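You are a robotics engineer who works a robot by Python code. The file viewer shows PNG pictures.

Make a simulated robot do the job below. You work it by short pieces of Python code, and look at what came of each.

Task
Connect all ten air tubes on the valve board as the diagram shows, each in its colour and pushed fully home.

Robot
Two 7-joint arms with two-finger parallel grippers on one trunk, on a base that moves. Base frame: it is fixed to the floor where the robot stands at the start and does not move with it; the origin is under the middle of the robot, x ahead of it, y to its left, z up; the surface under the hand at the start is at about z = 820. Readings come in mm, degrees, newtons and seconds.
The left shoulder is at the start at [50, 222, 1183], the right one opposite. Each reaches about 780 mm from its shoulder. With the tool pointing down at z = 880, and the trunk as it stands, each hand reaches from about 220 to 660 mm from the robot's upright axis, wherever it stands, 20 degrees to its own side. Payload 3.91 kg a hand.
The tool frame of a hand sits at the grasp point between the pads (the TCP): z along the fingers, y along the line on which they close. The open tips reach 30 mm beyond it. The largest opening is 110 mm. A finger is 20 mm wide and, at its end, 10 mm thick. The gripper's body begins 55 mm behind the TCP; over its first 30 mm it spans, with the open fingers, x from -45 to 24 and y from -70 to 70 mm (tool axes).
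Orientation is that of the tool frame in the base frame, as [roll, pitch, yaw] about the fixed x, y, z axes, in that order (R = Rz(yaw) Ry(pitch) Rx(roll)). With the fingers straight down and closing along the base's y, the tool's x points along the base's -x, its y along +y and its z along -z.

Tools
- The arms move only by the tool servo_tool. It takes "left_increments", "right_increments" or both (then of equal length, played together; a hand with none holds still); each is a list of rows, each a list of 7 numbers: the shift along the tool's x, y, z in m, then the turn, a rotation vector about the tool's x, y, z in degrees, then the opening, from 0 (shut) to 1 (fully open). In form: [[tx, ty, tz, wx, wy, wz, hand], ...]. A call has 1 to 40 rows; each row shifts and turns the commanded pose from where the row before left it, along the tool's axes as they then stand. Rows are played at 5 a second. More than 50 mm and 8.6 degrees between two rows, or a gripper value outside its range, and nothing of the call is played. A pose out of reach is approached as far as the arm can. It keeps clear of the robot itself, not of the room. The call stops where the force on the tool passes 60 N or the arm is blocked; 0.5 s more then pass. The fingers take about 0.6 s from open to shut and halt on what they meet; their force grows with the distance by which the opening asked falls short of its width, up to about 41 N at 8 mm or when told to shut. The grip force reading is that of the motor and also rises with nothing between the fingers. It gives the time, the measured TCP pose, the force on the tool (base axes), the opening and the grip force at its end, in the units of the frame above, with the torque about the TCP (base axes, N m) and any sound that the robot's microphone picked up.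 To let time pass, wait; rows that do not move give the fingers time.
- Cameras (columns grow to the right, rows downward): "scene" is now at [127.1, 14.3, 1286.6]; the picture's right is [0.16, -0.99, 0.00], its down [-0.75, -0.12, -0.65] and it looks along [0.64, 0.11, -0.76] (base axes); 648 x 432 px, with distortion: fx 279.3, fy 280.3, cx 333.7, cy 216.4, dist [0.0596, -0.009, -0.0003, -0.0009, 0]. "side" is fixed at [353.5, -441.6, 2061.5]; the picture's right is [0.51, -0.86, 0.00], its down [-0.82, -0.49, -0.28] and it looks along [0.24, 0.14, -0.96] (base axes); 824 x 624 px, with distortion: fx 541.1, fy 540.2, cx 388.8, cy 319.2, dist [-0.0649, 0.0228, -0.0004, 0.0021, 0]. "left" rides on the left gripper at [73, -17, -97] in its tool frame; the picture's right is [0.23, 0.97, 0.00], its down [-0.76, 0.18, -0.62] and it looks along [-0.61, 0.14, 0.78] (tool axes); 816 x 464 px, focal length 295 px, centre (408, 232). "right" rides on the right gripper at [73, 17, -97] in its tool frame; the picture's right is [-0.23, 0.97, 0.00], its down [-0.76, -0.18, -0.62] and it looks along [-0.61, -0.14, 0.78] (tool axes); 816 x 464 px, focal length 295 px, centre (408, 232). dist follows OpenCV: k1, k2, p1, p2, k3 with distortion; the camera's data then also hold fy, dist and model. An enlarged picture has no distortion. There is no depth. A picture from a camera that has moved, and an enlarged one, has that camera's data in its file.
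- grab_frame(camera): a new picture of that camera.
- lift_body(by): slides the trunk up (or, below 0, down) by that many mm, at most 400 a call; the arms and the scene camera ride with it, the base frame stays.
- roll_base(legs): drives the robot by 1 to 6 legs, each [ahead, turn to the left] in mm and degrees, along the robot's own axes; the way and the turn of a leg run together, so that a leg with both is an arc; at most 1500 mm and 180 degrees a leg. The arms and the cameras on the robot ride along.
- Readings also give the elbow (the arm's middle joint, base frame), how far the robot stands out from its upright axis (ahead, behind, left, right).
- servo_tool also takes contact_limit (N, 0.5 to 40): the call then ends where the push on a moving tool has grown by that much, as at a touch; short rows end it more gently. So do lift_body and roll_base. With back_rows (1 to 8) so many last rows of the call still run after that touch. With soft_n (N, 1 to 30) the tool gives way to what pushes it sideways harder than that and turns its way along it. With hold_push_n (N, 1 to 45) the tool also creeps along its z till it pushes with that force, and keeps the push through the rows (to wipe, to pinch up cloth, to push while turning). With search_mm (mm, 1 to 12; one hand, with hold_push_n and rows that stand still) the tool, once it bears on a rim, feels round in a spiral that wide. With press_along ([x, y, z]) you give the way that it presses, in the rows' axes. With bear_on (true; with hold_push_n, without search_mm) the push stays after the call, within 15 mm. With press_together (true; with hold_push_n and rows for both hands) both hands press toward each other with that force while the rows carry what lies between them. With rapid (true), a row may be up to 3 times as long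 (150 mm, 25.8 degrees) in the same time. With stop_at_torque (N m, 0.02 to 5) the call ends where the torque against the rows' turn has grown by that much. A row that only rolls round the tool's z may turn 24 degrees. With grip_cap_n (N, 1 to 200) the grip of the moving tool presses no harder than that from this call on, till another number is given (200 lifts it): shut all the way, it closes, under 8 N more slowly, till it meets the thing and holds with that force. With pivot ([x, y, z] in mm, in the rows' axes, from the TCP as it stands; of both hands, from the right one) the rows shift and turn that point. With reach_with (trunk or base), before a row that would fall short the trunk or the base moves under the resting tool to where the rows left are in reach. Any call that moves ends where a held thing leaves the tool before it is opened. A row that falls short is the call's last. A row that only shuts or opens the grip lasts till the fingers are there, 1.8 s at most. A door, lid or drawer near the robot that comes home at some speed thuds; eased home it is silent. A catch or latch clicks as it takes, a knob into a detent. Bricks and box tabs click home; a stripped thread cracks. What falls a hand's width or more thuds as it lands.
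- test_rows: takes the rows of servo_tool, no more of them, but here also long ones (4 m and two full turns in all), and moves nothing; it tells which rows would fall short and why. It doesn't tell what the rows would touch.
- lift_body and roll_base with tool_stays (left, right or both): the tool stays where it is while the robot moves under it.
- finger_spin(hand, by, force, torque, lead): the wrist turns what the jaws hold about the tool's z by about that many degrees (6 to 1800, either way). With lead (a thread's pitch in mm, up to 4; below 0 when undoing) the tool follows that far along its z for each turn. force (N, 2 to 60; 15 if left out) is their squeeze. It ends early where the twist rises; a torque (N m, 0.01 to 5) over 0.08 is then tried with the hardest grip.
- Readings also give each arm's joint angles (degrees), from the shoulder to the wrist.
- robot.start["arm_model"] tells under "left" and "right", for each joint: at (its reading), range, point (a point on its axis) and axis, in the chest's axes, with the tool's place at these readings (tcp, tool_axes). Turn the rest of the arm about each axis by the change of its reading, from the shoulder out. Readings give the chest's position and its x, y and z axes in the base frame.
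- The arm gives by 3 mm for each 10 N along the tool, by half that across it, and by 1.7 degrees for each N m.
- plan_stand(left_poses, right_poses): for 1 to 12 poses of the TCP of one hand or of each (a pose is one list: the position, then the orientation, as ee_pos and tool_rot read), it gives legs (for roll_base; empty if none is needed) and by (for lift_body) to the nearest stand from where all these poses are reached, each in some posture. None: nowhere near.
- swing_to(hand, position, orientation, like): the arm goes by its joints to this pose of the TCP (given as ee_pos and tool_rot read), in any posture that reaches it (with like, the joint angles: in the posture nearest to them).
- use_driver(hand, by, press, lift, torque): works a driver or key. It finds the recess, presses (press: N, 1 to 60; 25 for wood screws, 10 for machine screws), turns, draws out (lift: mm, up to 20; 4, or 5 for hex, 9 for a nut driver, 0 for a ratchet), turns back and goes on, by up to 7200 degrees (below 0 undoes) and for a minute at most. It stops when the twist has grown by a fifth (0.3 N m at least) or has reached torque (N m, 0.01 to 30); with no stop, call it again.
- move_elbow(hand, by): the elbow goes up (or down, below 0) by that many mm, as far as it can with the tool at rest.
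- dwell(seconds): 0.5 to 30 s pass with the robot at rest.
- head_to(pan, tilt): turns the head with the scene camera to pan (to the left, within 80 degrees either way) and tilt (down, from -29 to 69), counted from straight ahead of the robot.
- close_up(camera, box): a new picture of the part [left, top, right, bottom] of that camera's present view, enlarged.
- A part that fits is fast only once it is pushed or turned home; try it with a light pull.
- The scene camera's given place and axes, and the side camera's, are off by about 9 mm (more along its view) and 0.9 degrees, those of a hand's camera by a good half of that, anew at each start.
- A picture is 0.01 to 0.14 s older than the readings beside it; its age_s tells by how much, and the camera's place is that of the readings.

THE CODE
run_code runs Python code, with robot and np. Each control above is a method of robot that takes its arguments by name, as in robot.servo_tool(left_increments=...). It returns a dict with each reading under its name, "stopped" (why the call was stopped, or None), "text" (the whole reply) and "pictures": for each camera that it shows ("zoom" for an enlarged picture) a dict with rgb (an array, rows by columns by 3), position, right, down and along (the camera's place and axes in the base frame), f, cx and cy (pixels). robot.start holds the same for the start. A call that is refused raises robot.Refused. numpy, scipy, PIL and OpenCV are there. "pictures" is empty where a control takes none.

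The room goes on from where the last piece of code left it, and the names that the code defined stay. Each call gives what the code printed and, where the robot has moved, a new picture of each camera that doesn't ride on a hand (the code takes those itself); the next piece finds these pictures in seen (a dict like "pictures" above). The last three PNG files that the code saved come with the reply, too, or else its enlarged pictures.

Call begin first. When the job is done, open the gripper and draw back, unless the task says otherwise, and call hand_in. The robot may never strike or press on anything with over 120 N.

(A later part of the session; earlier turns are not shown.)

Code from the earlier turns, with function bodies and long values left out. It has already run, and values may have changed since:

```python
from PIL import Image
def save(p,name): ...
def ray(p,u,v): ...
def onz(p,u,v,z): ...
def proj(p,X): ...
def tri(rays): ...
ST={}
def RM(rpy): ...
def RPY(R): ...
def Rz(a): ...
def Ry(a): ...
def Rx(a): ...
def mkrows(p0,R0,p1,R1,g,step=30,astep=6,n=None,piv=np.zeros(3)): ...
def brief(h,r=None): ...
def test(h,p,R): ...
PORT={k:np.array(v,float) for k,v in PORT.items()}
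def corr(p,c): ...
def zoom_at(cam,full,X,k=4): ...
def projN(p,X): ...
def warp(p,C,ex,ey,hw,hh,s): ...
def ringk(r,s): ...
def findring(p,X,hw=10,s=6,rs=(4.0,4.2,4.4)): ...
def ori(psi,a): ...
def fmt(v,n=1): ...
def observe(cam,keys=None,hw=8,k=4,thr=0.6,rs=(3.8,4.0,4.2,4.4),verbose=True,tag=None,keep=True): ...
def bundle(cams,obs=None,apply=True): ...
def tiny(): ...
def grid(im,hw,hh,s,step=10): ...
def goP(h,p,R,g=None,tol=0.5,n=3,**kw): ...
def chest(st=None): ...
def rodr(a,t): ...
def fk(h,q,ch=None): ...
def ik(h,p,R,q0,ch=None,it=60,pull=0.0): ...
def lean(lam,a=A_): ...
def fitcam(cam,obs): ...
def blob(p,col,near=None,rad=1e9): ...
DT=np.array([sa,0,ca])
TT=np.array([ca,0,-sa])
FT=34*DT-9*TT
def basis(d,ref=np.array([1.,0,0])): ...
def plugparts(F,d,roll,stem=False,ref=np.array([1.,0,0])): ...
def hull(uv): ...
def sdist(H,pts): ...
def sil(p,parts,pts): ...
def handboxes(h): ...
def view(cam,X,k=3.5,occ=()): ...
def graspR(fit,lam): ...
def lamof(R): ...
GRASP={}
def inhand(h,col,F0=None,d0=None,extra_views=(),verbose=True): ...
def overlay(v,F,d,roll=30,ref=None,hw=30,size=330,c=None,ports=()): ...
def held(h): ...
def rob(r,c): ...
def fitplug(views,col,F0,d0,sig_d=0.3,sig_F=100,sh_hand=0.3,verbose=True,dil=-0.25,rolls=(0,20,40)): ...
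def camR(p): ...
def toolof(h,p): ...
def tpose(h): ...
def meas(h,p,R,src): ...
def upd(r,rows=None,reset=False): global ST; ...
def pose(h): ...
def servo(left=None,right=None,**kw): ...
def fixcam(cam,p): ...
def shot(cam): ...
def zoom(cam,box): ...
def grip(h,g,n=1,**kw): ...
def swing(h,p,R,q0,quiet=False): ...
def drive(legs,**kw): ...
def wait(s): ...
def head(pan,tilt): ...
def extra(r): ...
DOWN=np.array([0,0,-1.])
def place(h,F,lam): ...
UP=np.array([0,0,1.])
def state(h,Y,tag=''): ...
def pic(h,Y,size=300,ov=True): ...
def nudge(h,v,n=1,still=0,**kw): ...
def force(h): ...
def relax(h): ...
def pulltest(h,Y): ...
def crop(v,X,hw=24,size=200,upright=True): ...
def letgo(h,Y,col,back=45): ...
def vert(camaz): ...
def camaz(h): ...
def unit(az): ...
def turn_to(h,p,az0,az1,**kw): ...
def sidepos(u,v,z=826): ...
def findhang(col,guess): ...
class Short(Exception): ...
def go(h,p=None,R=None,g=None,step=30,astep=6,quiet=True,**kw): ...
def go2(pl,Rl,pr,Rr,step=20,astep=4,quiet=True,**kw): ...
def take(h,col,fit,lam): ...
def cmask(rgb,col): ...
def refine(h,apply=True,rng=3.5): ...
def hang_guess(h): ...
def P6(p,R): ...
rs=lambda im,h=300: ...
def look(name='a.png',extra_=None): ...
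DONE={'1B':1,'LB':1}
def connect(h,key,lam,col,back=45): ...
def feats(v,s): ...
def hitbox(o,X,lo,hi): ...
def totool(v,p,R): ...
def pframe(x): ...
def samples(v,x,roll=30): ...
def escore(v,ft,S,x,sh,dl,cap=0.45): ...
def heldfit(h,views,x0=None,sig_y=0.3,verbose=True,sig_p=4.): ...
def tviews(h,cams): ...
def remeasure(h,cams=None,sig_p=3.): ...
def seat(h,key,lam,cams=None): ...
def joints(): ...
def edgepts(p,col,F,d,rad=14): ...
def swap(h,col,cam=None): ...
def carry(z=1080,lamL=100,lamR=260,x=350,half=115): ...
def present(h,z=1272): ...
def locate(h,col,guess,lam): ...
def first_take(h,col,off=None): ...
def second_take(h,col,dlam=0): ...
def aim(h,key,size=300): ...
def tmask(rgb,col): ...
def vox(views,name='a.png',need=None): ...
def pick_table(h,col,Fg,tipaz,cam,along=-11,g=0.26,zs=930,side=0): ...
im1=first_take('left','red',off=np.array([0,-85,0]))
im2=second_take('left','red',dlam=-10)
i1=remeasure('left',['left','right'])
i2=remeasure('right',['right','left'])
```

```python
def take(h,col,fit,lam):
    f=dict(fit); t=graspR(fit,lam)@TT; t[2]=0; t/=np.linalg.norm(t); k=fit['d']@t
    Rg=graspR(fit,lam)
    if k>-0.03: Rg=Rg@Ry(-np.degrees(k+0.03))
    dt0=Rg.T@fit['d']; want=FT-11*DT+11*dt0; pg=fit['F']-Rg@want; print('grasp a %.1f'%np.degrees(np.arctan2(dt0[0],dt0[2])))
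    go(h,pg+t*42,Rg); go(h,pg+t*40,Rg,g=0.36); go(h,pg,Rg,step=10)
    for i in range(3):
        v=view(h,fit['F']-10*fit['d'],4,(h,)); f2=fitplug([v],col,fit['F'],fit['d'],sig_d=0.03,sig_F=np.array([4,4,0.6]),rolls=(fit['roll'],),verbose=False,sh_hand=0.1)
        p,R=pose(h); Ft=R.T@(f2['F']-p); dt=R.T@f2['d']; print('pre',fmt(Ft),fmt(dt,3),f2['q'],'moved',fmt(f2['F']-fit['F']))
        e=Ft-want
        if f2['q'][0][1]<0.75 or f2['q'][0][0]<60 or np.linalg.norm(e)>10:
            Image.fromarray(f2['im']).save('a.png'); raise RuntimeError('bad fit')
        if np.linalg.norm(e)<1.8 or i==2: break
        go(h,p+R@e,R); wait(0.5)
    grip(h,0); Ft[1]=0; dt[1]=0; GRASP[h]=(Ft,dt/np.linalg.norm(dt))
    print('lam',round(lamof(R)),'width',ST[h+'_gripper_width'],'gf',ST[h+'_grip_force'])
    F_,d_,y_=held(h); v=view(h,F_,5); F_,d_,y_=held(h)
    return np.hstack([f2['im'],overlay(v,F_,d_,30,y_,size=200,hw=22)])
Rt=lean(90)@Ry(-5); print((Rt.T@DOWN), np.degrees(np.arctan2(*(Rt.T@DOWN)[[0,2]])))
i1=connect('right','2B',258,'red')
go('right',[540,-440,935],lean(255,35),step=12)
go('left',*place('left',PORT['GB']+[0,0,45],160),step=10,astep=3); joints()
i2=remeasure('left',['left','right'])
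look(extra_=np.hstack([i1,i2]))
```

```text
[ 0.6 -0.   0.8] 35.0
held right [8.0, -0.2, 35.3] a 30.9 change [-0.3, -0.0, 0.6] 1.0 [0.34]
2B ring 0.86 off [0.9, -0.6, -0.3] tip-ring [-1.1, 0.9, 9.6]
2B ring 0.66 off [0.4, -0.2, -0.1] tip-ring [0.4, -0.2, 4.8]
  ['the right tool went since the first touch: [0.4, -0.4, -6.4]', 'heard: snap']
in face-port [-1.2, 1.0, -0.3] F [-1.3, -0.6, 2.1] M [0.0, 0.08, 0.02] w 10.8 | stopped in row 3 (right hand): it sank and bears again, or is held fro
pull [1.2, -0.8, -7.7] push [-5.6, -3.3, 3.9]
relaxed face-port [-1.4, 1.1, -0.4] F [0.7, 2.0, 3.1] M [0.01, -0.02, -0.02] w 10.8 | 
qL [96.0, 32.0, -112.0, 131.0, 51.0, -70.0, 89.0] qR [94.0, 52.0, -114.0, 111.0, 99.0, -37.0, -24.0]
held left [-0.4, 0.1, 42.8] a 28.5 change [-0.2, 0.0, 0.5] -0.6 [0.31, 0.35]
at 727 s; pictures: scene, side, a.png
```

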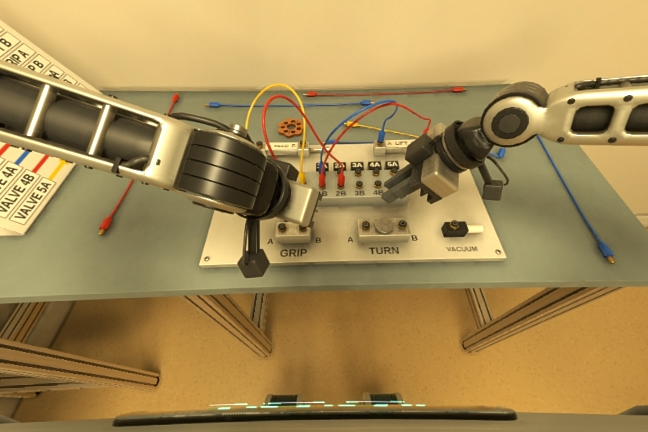

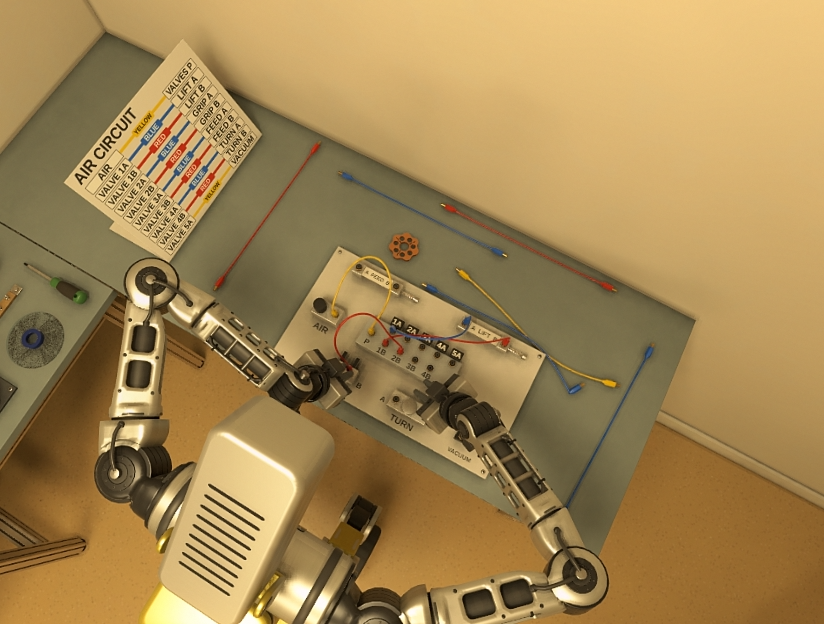

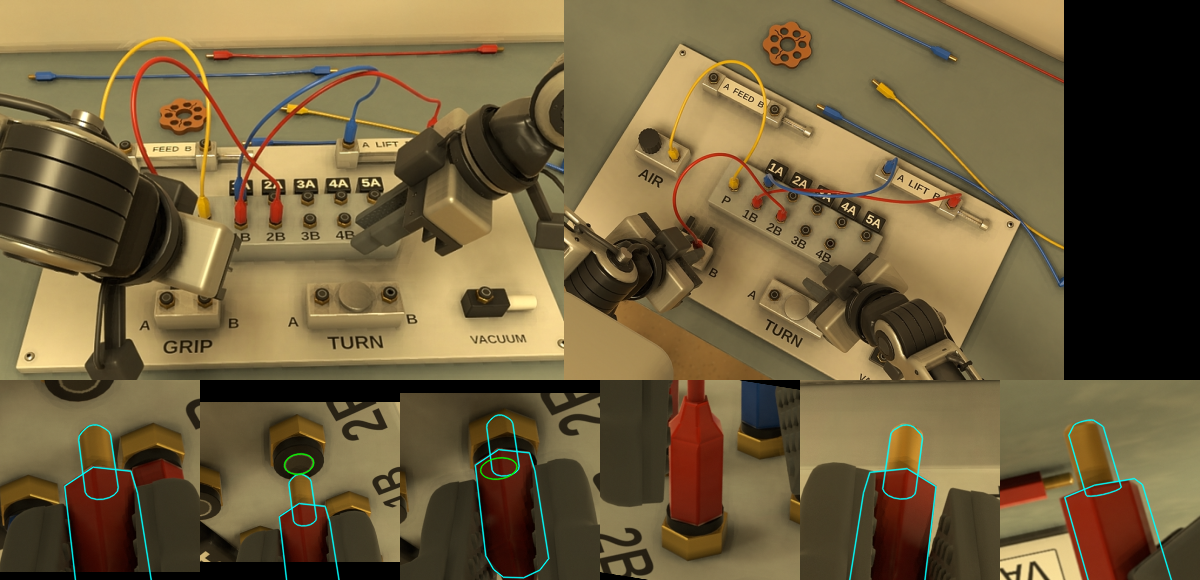

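```python
go('right',[540,-520,1000],lean(255,30),step=15)
i1=connect('left','GB',148,'red')
go('left',[480,-140,1060],lean(130,15),step=15)
go('right',[600,-640,1060],vert(250),step=20)
wait(1); look(extra_=i1); head(-25,48)
save(view('scene',np.array([800,-700,826.]),3.5),'b.png')
```

```text
held left [-0.5, 0.0, 43.0] a 29.9 change [-0.0, -0.0, 0.1] 1.3 [0.32]
GB ring 0.83 off [-0.3, -0.1, -0.3] tip-ring [0.1, 0.5, 8.8]
GB ring 0.71 off [-0.4, -0.4, -0.3] tip-ring [0.4, 0.6, 4.8]
  ['the left tool went since the first touch: [-0.7, 0.6, -10.6]', 'heard: snap']
in face-port [0.8, -0.4, -0.6] F [-0.8, 0.4, 2.6] M [-0.05, 0.05, -0.01] w 10.7 | stopped in row 3 (left hand): it sank and bears again, or is held from
pull [-1.0, -0.5, -8.3] push [-1.7, 0.4, 4.4]
relaxed face-port [0.5, -0.6, -0.9] F [2.0, -0.8, 2.7] M [-0.02, -0.13, -0.02] w 10.7 |
at 756 s; pictures: scene, side, a.png, b.png
```

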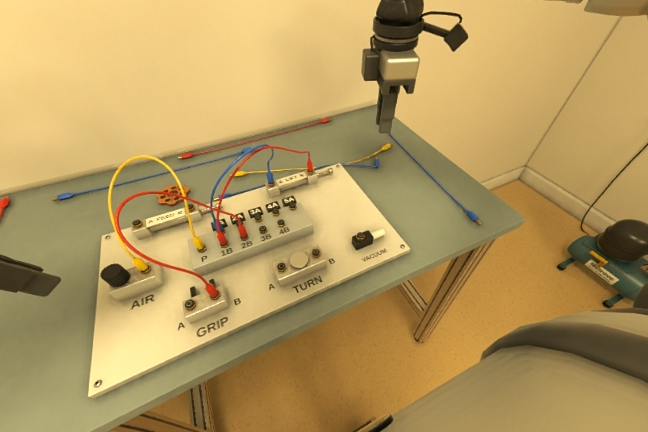

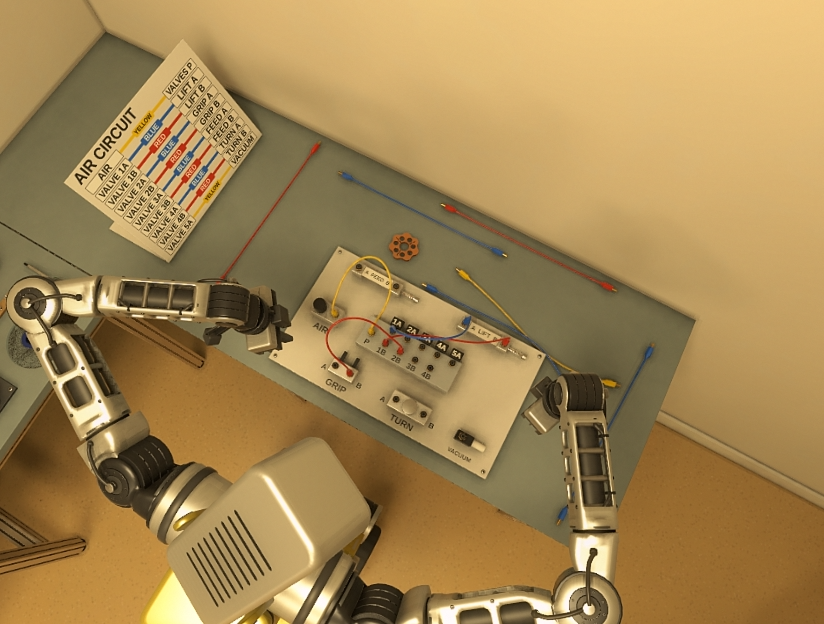

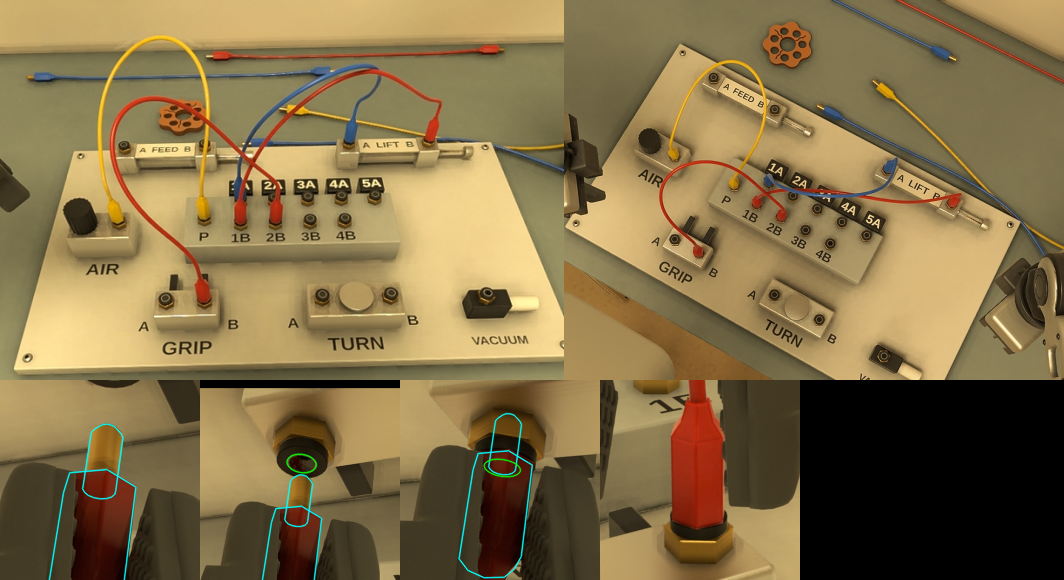

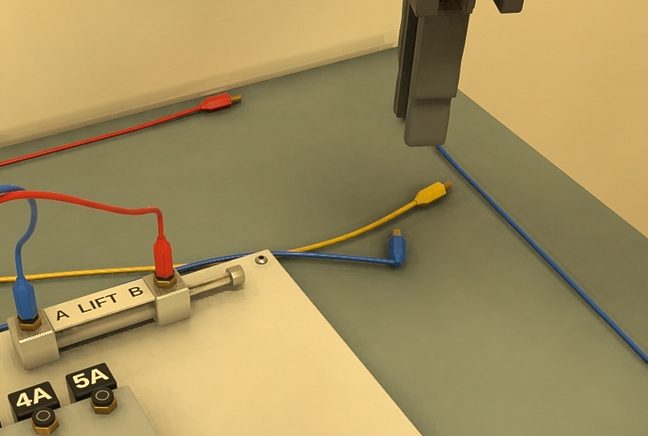

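```python
z=seen['side']; a=sidepos(571,392); b=sidepos(584,384); az=np.degrees(np.arctan2(*(b-a)[[1,0]]))%360; print(a,b,az)
zz=view('scene',(a+b)/2,5); bb,_=blob(zz,'blue',proj(zz,(a+b)/2),100); X=onz(zz,*bb,826); print(X)
drive([[80,0]])
go('right',[720,-720,1000],vert(az-10)); joints()
im=pick_table('right','blue',X+11*unit(az),az,az,along=-6); joints(); Image.fromarray(im).save('a.png')
```

```text
[ 725.2 -724.2  826. ] [ 757.4 -742.4  826. ] 330.535569666851
[ 734.7 -729.6  826. ]
base [184.4, -325.5, 0.8] None
qL [122.0, 59.0, -112.0, 126.0, 102.0, -70.0, 13.0] qR [104.0, 51.0, -113.0, 66.0, 103.0, -83.0, -128.0]
blob [734.9, -729.3, 826.0]
fit F [746.4, -736.0, 826.1] d [0.863, -0.501, -0.068] roll 6 [(179, 0.7, [0.0, 0.1, -0.1])]
Traceback (most recent call last):
  File "code74", line 6, in <module>
    im=pick_table('right','blue',X+11*unit(az),az,az,along=-6); joints(); Image.fromarray(im).save('a.png')
  File "code68", line 7, in pick_table
    if ft['q'][0][1]<0.75: Image.fromarray(ft['im']).save('a.png'); raise RuntimeError('bad fit')
                                                                    ^^^^^^^^^^^^^^^^^^^^^^^^^^^^^
RuntimeError: bad fit
at 761 s; pictures: scene, side, a.png
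```

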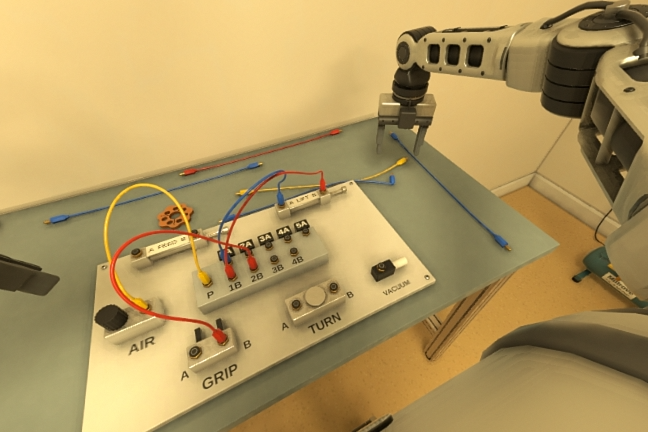

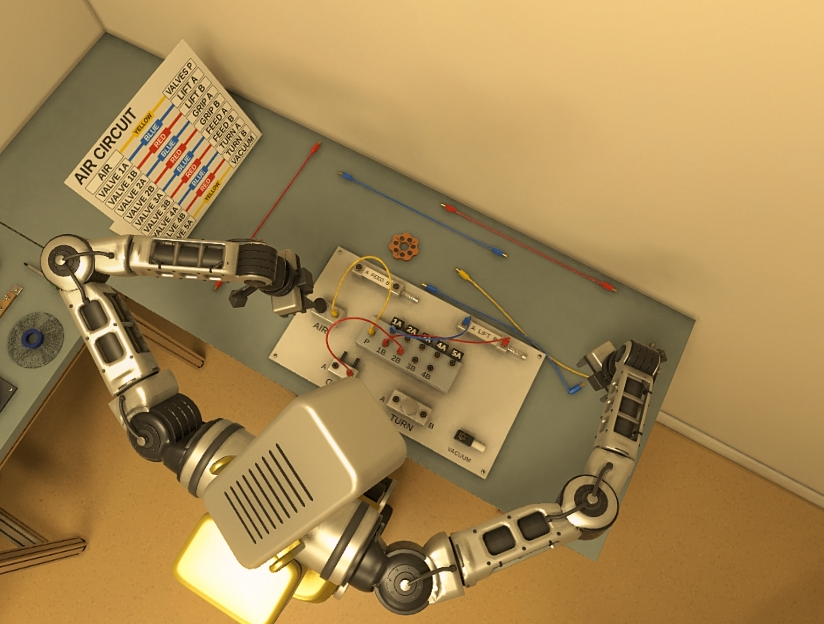

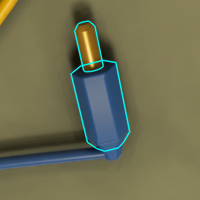

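```python
def pick_table(h,col,Fg,tipaz,cam,along=-11,g=0.26,zs=930,side=0,thr=0.65):
    Fg=np.array(Fg,float); d=unit(tipaz); R=vert(cam); off=R[:,0]*15
    go(h,[*(Fg-11*d+off)[:2],zs],R,g=0.7)
    f=shot(h); z=zoom_at(h,f,Fg-11*d,3); b,w=blob(z,col,proj(z,Fg-11*d),110); X=onz(z,*b,826); F0=X+11*d; print('blob',fmt(X))
    ft=fitplug([view(h,X,4,(h,))],col,F0,d,sig_d=0.15,sig_F=1.5)
    if ft['q'][0][1]<thr: Image.fromarray(ft['im']).save('a.png'); raise RuntimeError('bad fit')
    v=shot(h); F=ft['F']; F=v['position']+(F-v['position'])*(826-v['position'][2])/(F[2]-v['position'][2])
    az=np.degrees(np.arctan2(ft['d'][1],ft['d'][0])); daz=(az-tipaz+180)%360-180; R=vert(cam+daz); T=F+along*unit(az)+side*unit(az+90)
    go(h,[T[0],T[1],875],R,g=g,step=15)
    r=go(h,[T[0],T[1],852],R,step=4,contact_limit=5)
    if r['stopped'] and pose(h)[0][2]>854.5: save(view(h,F,4),'a.png'); raise RuntimeError('touched early')
    grip(h,0); print('width',ST[h+'_gripper_width'],ST[h+'_grip_force'],ST[h+'_contact_force'])
    im=np.hstack([ft['im'],crop(view(h,F,4),F,30,200,False)])
    if ST[h+'_gripper_width']<3: Image.fromarray(im).save('a.png'); raise RuntimeError('empty')
    return im
im=pick_table('right','blue',[746,-736,826],330,330,along=-7)
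go('right',[745,-745,900],vert(310),step=10)
go('right',[810,-810,1000],ori(130,-40),step=12,astep=3); joints(); a=view('scene',np.array([780,-560,850.]),2.5)['rgb']
go('right',[820,-830,1150],ori(140,-52),step=12,astep=3); b=view('scene',np.array([780,-620,850.]),2.5)['rgb']
go('right',[810,-810,1290],ori(145,-58),step=12,astep=3); joints(); wait(1)
Image.fromarray(np.hstack([rs(a),rs(b),rs(im[:,200:])])).save('a.png')
```

```text
blob [735.4, -729.6, 826.0]
fit F [746.7, -736.1, 825.9] d [0.864, -0.499, -0.066] roll 7 [(178, 0.66, [0.0, 0.1, -0.1])]
width 12.2 41.0 [-0.3, -0.6, -0.4]
qL [122.0, 59.0, -113.0, 126.0, 102.0, -70.0, 13.0] qR [104.0, 46.0, -125.0, 62.0, 70.0, -59.0, -102.0]
qL [122.0, 59.0, -113.0, 126.0, 102.0, -70.0, 13.0] qR [130.0, 50.0, -116.0, 65.0, 67.0, -66.0, -128.0]
at 778 s; pictures: scene, side, a.png
```

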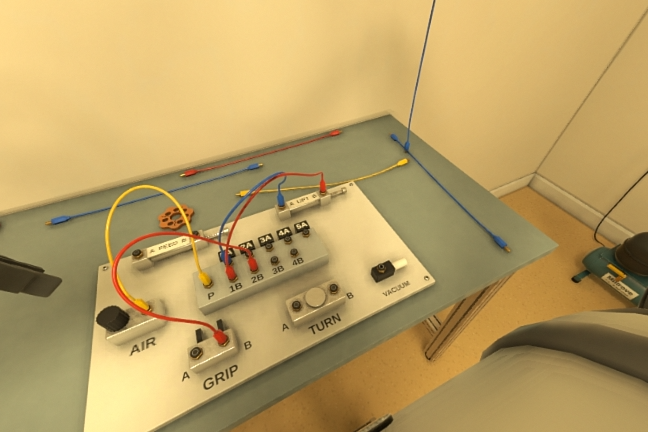

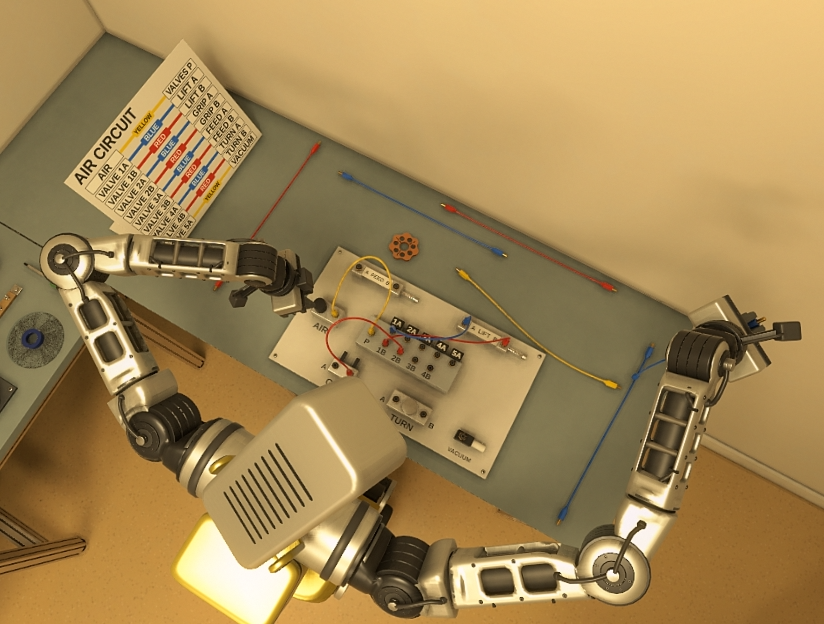

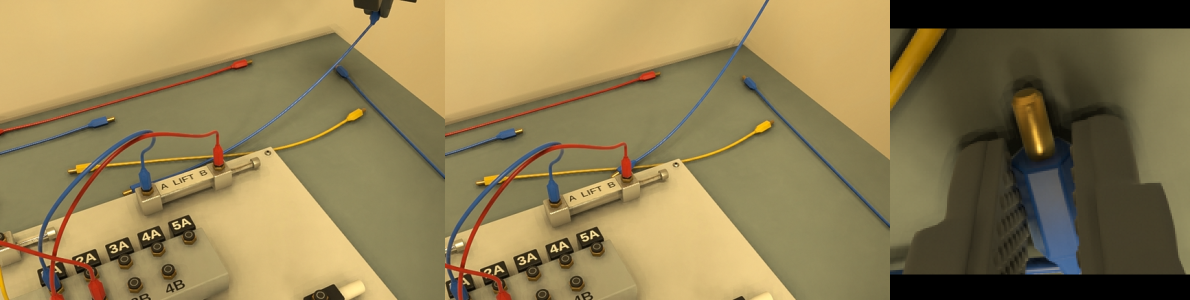

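```python
drive([[-230,0]]); head(0,50)
go('right',[380,-760,1290],ori(100,-35),step=15,astep=3); joints()
go('right',[325,-640,1285],ori(85,-15),step=15,astep=3); joints()
go('right',present('right',1280),vert(268),step=15,astep=3); joints()
go('left',[365,-170,1000],lean(100))
im1=first_take('right','blue',off=np.array([0,55,0]))
Image.fromarray(im1).save('a.png')
```

```text
base [-46.3, -329.5, 0.7] None
qL [122.0, 59.0, -113.0, 126.0, 102.0, -70.0, 13.0] qR [151.0, 52.0, -126.0, 87.0, 87.0, -115.0, -84.0]
qL [122.0, 59.0, -113.0, 126.0, 102.0, -70.0, 13.0] qR [158.0, 45.0, -128.0, 93.0, 122.0, -115.0, -50.0]
qL [122.0, 59.0, -113.0, 126.0, 102.0, -70.0, 13.0] qR [150.0, 29.0, -114.0, 93.0, 141.0, -98.0, -30.0]
guess [314.9, -386.8, 859.8]
blob [314.2, -423.3, 840.4] [0.5, 0.5] depth by size [251.0, 295.0] 278
fit F [314.5, -422.8, 825.8] d [-0.003, -0.002, -1.0] roll 59 [(203, 1.0, [0.1, 0.3, -0.3]), (207, 1.0, [-0.1, -0.2, -0.2])]
grasp a 31.7
pre [9.2, 2.0, 34.3] [0.526, 0.004, 0.85] [(165, 0.96, [-0.0, 0.0, -0.3])] moved [0.6, -0.4, -0.0]
pre [8.5, -0.3, 33.7] [0.529, 0.003, 0.849] [(164, 0.96, [0.0, -0.0, -0.2])] moved [0.7, -1.1, 0.1]
lam 121 width 10.9 gf 41.5
held left [8.9, 0.1, 32.7] a 32.3 change [0.4, 0.1, -1.0] 0.4 [0.38]
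qL [77.0, 13.0, -110.0, 108.0, 45.0, -51.0, 53.0] qR [150.0, 28.0, -114.0, 92.0, 141.0, -98.0, -30.0]
at 807 s; pictures: scene, side, a.png
```

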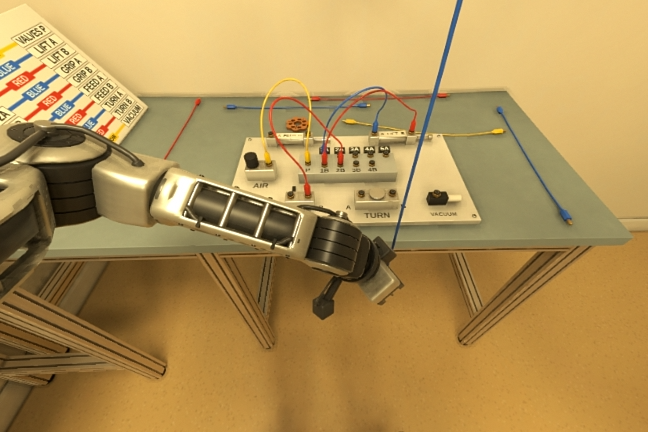

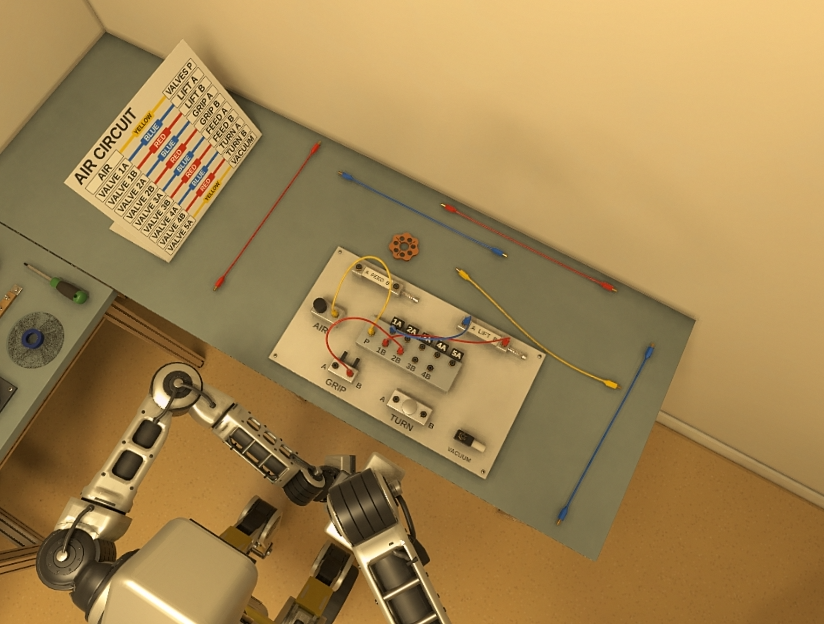

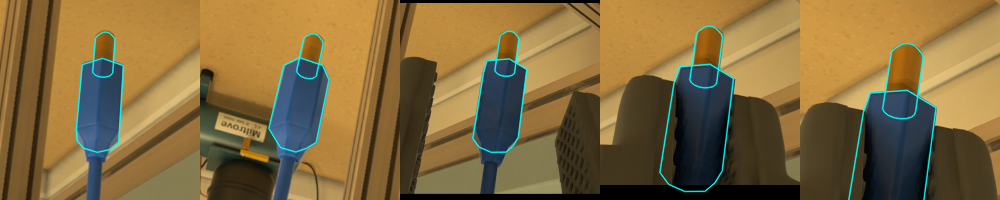

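```python
go('left',[325,-360,980],lean(95,18),step=15)
go2([330,-170,1110],vert(90),[330,-520,1150],vert(270),step=15,astep=3); wait(1)
save(view('scene',pose('right')[0]+[0,40,-25],3),'a.png')
```

```text
at 814 s; pictures: scene, side, a.png
```

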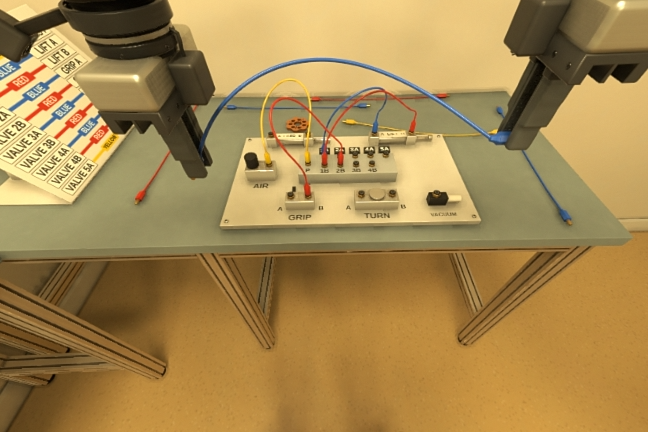

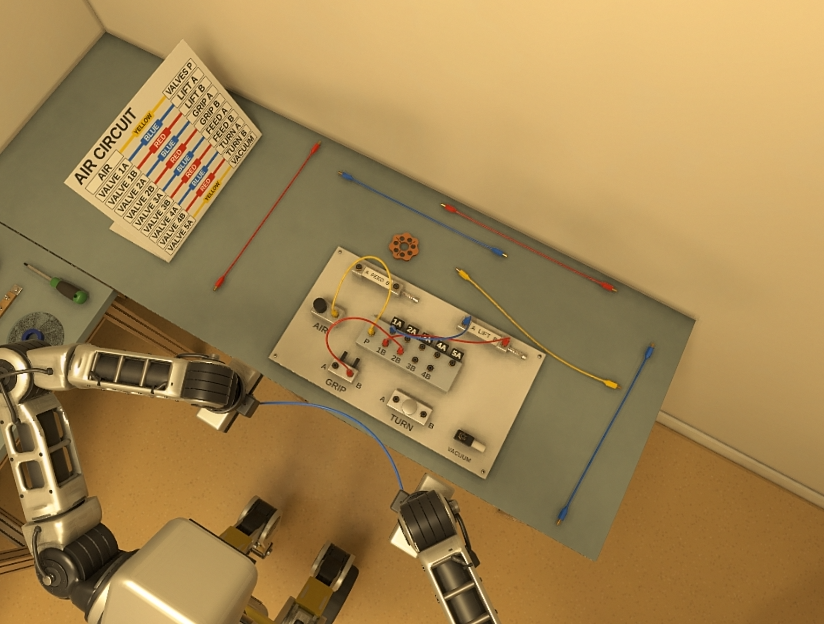

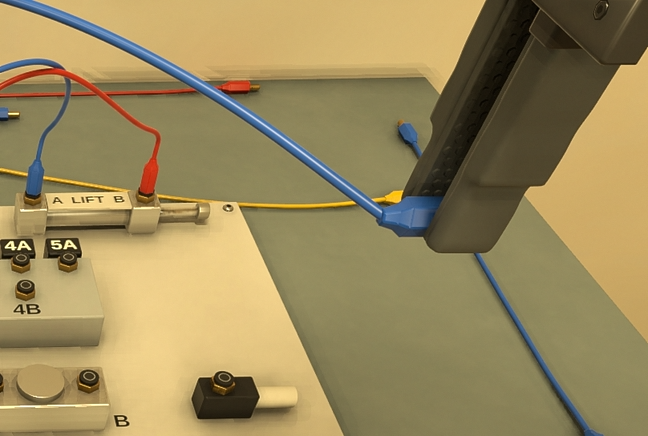

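```python
ims=[]
for cam,dy in((235,0),(300,0),(270,45)):
    go2([330,-170+dy,1110],ori(270,-20) if dy else vert(90),[330,-520,1150],vert(cam),step=10,astep=3); wait(1)
    ims.append(rs(view('scene',pose('right')[0]+[0,70,-25],2.2)['rgb'],260)); print(ST['left_contact_force'],ST['right_contact_force'])
Image.fromarray(np.hstack(ims)).save('a.png')
```

```text
[0.1, -0.7, 0.2] [0.4, -0.9, 0.2]
[-0.4, 0.4, -0.5] [0.0, -0.6, 0.0]
[0.8, 0.3, -0.2] [0.0, 0.6, -1.1]
at 828 s; pictures: scene, side, a.png
```

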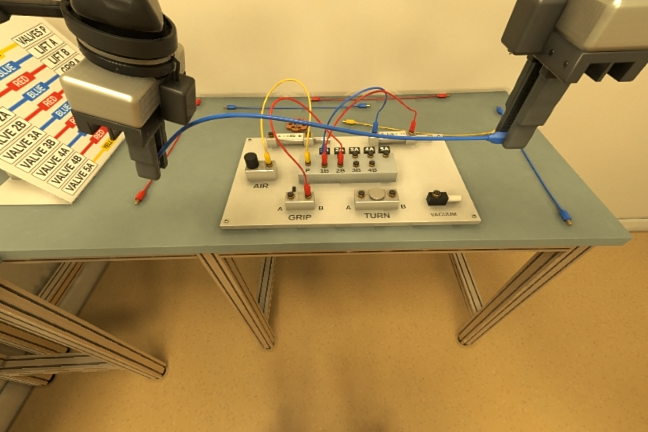

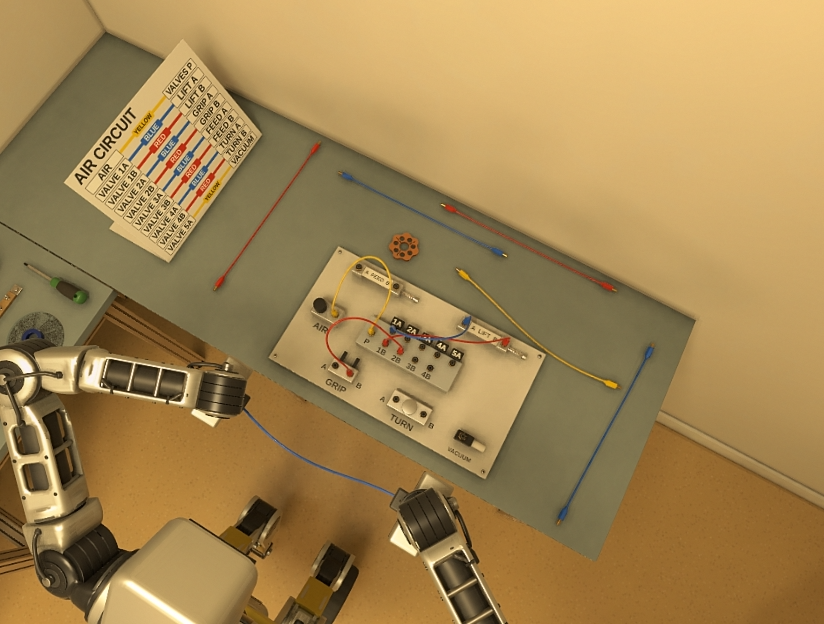

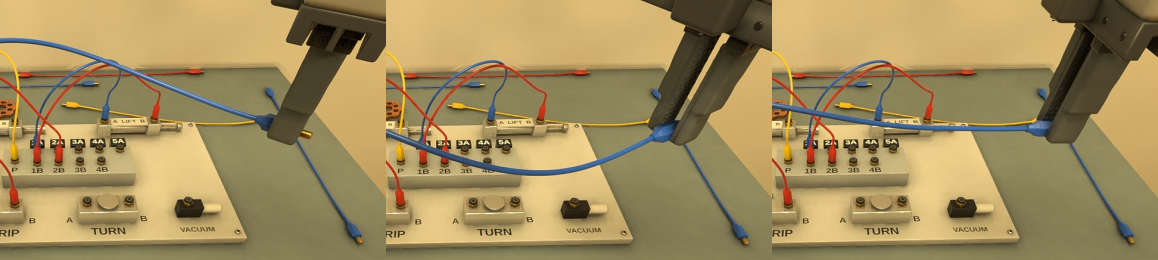

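```python
go2([330,-212,1190],vert(90),[335,-492,1070],vert(270),step=15,astep=3)
grip('right',0.5); wait(0.5); go('right',[365,-532,1075],step=15); go('left',present('left',1235),vert(90),step=15)
im2=second_take('right','blue',dlam=-20); Image.fromarray(im2).save('a.png')
carry(1060,115,262)
```

```text
guess [314.8, -284.9, 856.6]
blob [322.1, -250.0, 853.4] [2.4, 2.4] depth by size [250.0, 218.0] 261
fit F [320.2, -271.1, 846.9] d [-0.001, -0.016, -1.0] roll 3 [(176, 1.0, [0.2, 0.4, -0.2]), (162, 0.96, [-0.2, -0.4, -0.2])]
grasp a 32.5
pre [11.4, -0.5, 33.3] [0.535, -0.001, 0.845] [(186, 0.99, [0.0, 0.0, -0.3])] moved [-0.8, -0.5, -0.1]
pre [7.7, -1.3, 34.6] [0.531, -0.004, 0.848] [(182, 1.0, [0.0, -0.0, -0.2])] moved [1.1, 0.0, 0.1]
pre [9.5, -0.3, 33.6] [0.536, -0.006, 0.844] [(185, 0.99, [0.0, -0.0, -0.2])] moved [1.5, -0.1, 0.3]
lam 237 width 11.0 gf 41.4
held right [9.1, -0.2, 34.6] a 34.5 change [-0.4, -0.2, 1.0] 2.0 [0.36]
qL [129.0, 32.0, -92.0, 99.0, 126.0, -103.0, -21.0] qR [83.0, 20.0, -112.0, 116.0, 45.0, -51.0, 57.0]
at 856 s; pictures: scene, side, a.png
```

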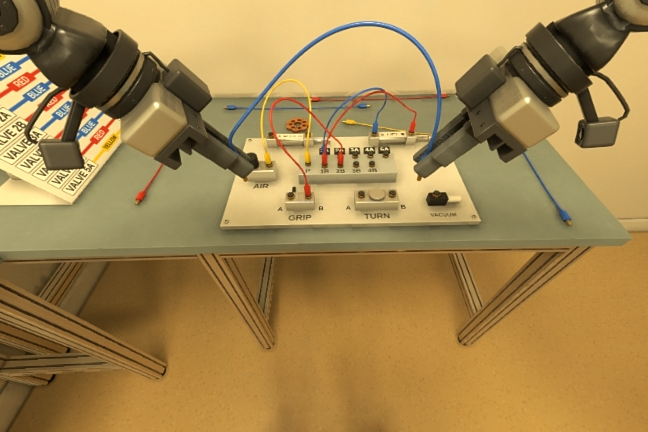

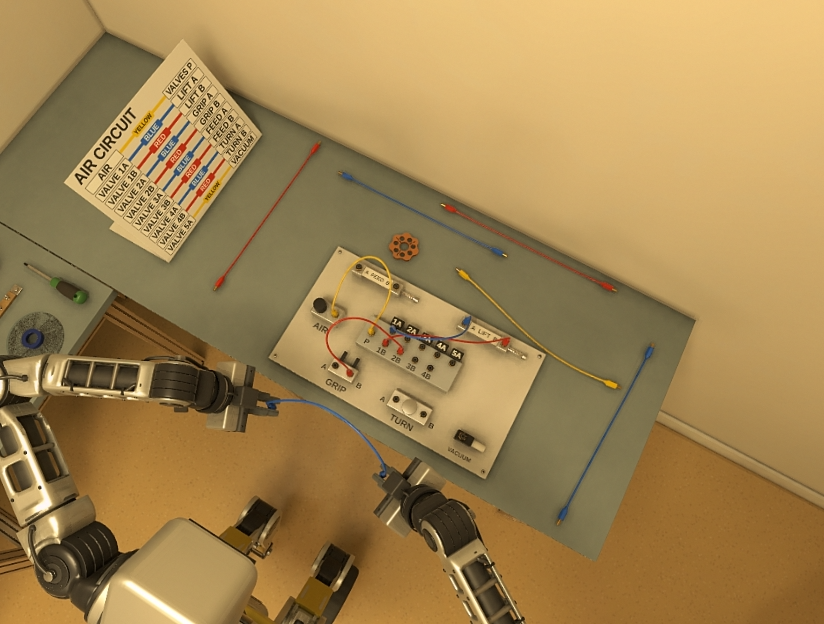

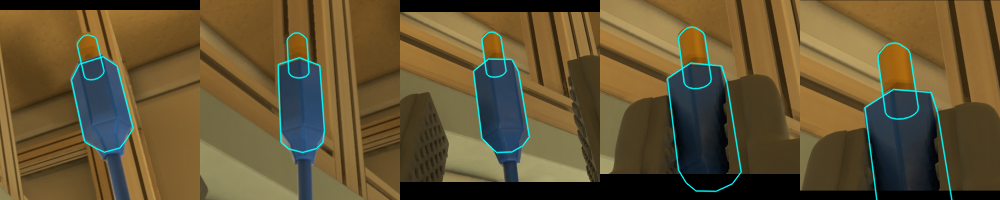

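```python
drive([[165,0]]); head(0,55)
i1=remeasure('left',['left','right']); i2=remeasure('right',['right','left'])
go2(*place('left',[480,-250,1040],130),*place('right',[545,-450,960],268),step=15,astep=3)
go2(*place('left',[485,-240,1020],135),*place('right',[600,-410,922],270),step=10,astep=3)
go('right',*place('right',PORT['3A']+[0,-5,40],270),step=6,contact_limit=6)
go('right',*place('right',PORT['2A']+[0,0,36],270),step=6,contact_limit=6); joints()
wait(1); look(extra_=np.hstack([i1,i2,rs(view('right',PORT['2A']+UP*20,2.5)['rgb'],200)]))
```

```text
base [118.4, -329.3, 1.0] None
held left [9.1, 0.1, 32.3] a 32.4 change [0.2, -0.0, -0.4] 0.1 [0.34, 0.01]
held right [9.5, -0.1, 33.5] a 33.8 change [0.5, 0.1, -1.1] -0.7 [0.33, 0.31]
qL [108.0, 52.0, -104.0, 139.0, 74.0, -58.0, 48.0] qR [87.0, 29.0, -104.0, 81.0, 116.0, -50.0, -50.0]
at 868 s; pictures: scene, side, a.png
```

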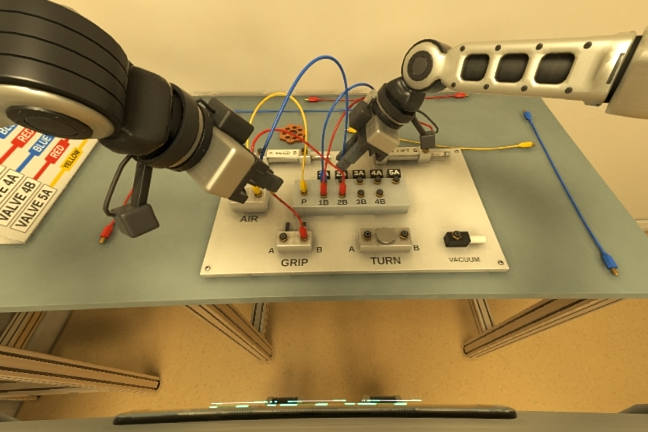

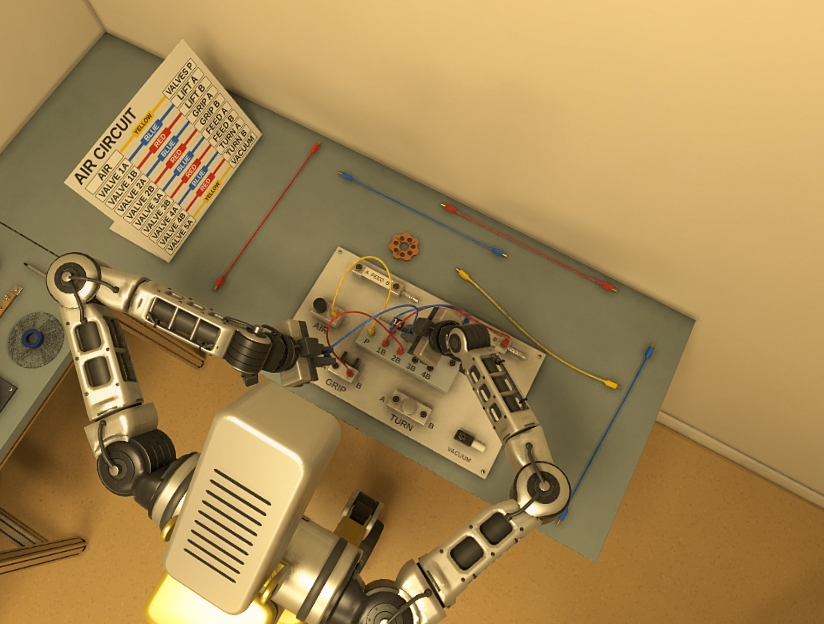

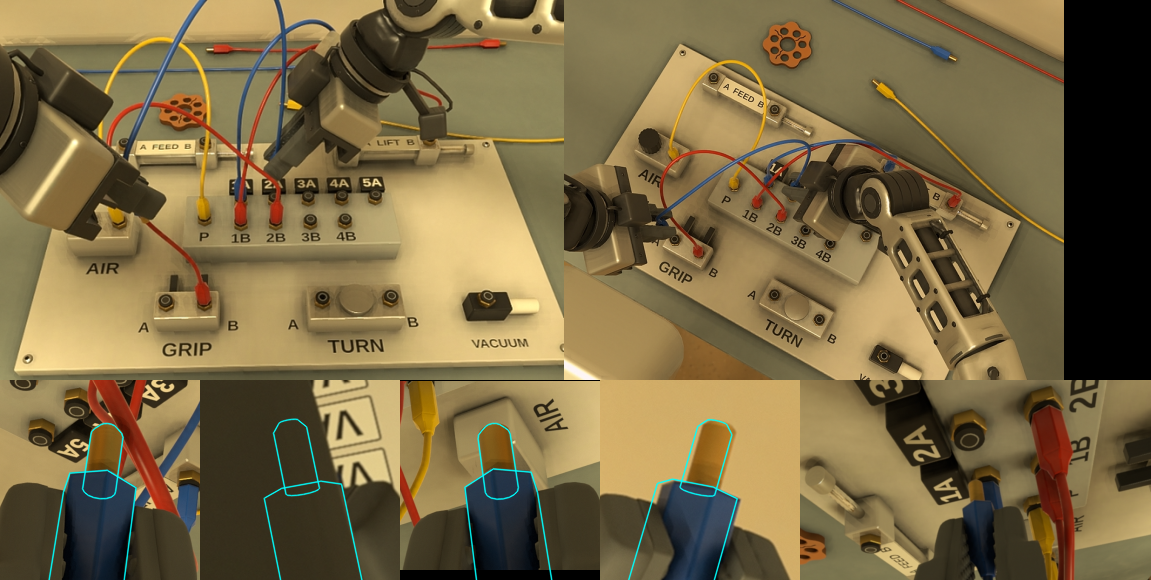

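```python
def remeasure(h,cams=None,sig_p=3.,maxchg=None):
    vs=tviews(h,cams or [h]); F,d_,im,q=heldfit(h,vs,sig_y=0.12,sig_p=sig_p,verbose=False)
    old=GRASP[h]; a=lambda d:np.degrees(np.arctan2(d[0],d[2]))
    print('held',h,fmt(F),'a %.1f'%a(d_),'change',fmt(F-old[0]),'%.1f'%(a(d_)-a(old[1])),fmt(q,2))
    if maxchg and (np.linalg.norm(F-old[0])>maxchg or abs(a(d_)-a(old[1]))>5 or q[0]<0.2):
        Image.fromarray(im).save('b.png'); raise RuntimeError('grip changed?')
    if q[0]>0.15: d_[1]=0; GRASP[h]=(F,d_/np.linalg.norm(d_))
    else: print('  (not used)')
    return im
def seat(h,key,lam,measure=True):
    go(h,*place(h,PORT[key]+UP*27,lam),step=8,contact_limit=6)
    if ST['stopped']: raise RuntimeError('contact on approach')
    i0=remeasure(h,sig_p=1.5,maxchg=2.5) if measure else np.zeros((200,200,3),np.uint8)
    go(h,*place(h,PORT[key]+UP*22,lam),step=4,contact_limit=6)
    sc,Y,i1=aim(h,key,200)
    if sc<0.6 or ST['stopped']: Image.fromarray(np.hstack([i0,i1])).save('b.png'); raise RuntimeError('no ring / contact')
    go(h,*place(h,Y+UP*18,lam),step=4)
    sc2,Y2,i1=aim(h,key,200)
    if sc2>0.7 and np.linalg.norm(Y2-Y)<2: Y=Y2
    go(h,*place(h,Y+UP*15,lam),step=3)
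    r=servo(**{h:[[0,0,0,0,0,0,0]]*3},hold_push_n=24,search_mm=3,press_along=[float(x) for x in GRASP[h][1]])
    txt=[l for l in r['text'].split('\n') if 'first touch' in l or 'heard' in l]; print(' ',txt)
    snap='snap' in r['text'].split('heard:')[-1] if 'heard:' in r['text'] else False
    shot(h); state(h,Y,'in'); i2=pic(h,Y,200)
    return snap,Y,np.hstack([i0,i1,i2])
def connect(h,key,lam,col,back=45,measure=True):
    snap,Y,im=seat(h,key,lam,measure)
    if not snap: Image.fromarray(im).save('b.png'); raise RuntimeError('no snap at '+key)
    if not pulltest(h,Y): Image.fromarray(im).save('b.png'); raise RuntimeError('pull test doubtful at '+key)
    DONE[key]=1
    return np.hstack([im,letgo(h,Y,col,back)])
i1=connect('right','2A',270,'blue',back=30)
go('right',[570,-440,935],lean(265,33),step=10,contact_limit=6)
go('right',[540,-490,960],lean(260,33),step=15)
go('left',*place('left',[465,-215,960],140),step=10,astep=3)
go('left',*place('left',[478,-222,912],140),step=8,contact_limit=6)
go('left',*place('left',PORT['GA']+UP*34,140),step=6,contact_limit=6); joints()
wait(1); look(extra_=np.hstack([i1,rs(view('left',PORT['GA']+UP*20,2.5)['rgb'],200)]))
```

```text
held right [9.3, -0.0, 34.0] a 34.5 change [-0.3, 0.1, 0.6] 0.7 [0.3]
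2A ring 0.88 off [0.4, -0.4, -0.5] tip-ring [-0.1, 0.3, 9.7]
2A ring 0.82 off [-0.6, -0.8, -1.1] tip-ring [1.3, 0.6, 6.0]
  ['the right tool went since the first touch: [0.1, -0.4, -8.7]', 'heard: snap']
in face-port [1.0, 0.6, 0.2] F [-0.7, -1.2, 2.3] M [-0.05, 0.08, 0.06] w 10.9 | stopped in row 3 (right hand): it sank and bears again, or is held fro
pull [-1.0, -0.3, -8.5] push [-3.8, -0.7, 4.7]
relaxed face-port [0.7, 0.6, 1.2] F [1.7, 2.4, 1.2] M [0.05, -0.07, 0.02] w 10.9 | 
right pos [582.8, -432.5, 931.1] rot [178.7, 33.3, -94.4] F [2.2, 1.6, -4.8] w 18.7 gf 0.1 stop stopped in row 8 (right hand): the force on the tool changed by as much as was asked; the commanded pose now lies on the row's line, as far along as the tool got
  >> stopped in row 8 (right hand): the force on the tool changed by as much as was asked; the commanded pose now lies on the row's line, as far along as the tool got
right pos [535.1, -471.5, 940.6] rot [170.6, 29.7, -99.7] F [1.9, 0.0, 0.2] w 18.7 gf 0.0 stop stopped in row 6 (right hand): the force on the tool passed its limit at 61 N (the readings are from after the stop); the commanded pose is now the measured one
  >> heard: pop | stops so far: 1, the hardest at 61 N | stopped in row 6 (right hand): the force on the tool passed its limit at 61 N (the readings are from after the stop); the commanded pose is now the measured one
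[88.5, 55.2, -105.5, 106.5, 111.3, -54.6, -41.8]
Traceback (most recent call last):
  File "code81", line 35, in <module>
    go('right',[540,-490,960],lean(260,33),step=15)
    ~~^^^^^^^^^^^^^^^^^^^^^^^^^^^^^^^^^^^^^^^^^^^^^
  File "code44", line 14, in go
    if bad and not('contact_limit' in kw and r['stopped']): print(ST[h+'_joint angles']); raise Short(h)
                                                                                          ^^^^^^^^^^^^^^
Short: right
at 894 s; hardest force stop 61 N; pictures: scene, side, 1486_zoom.png, 1491_zoom.png, 1509_zoom.png
```

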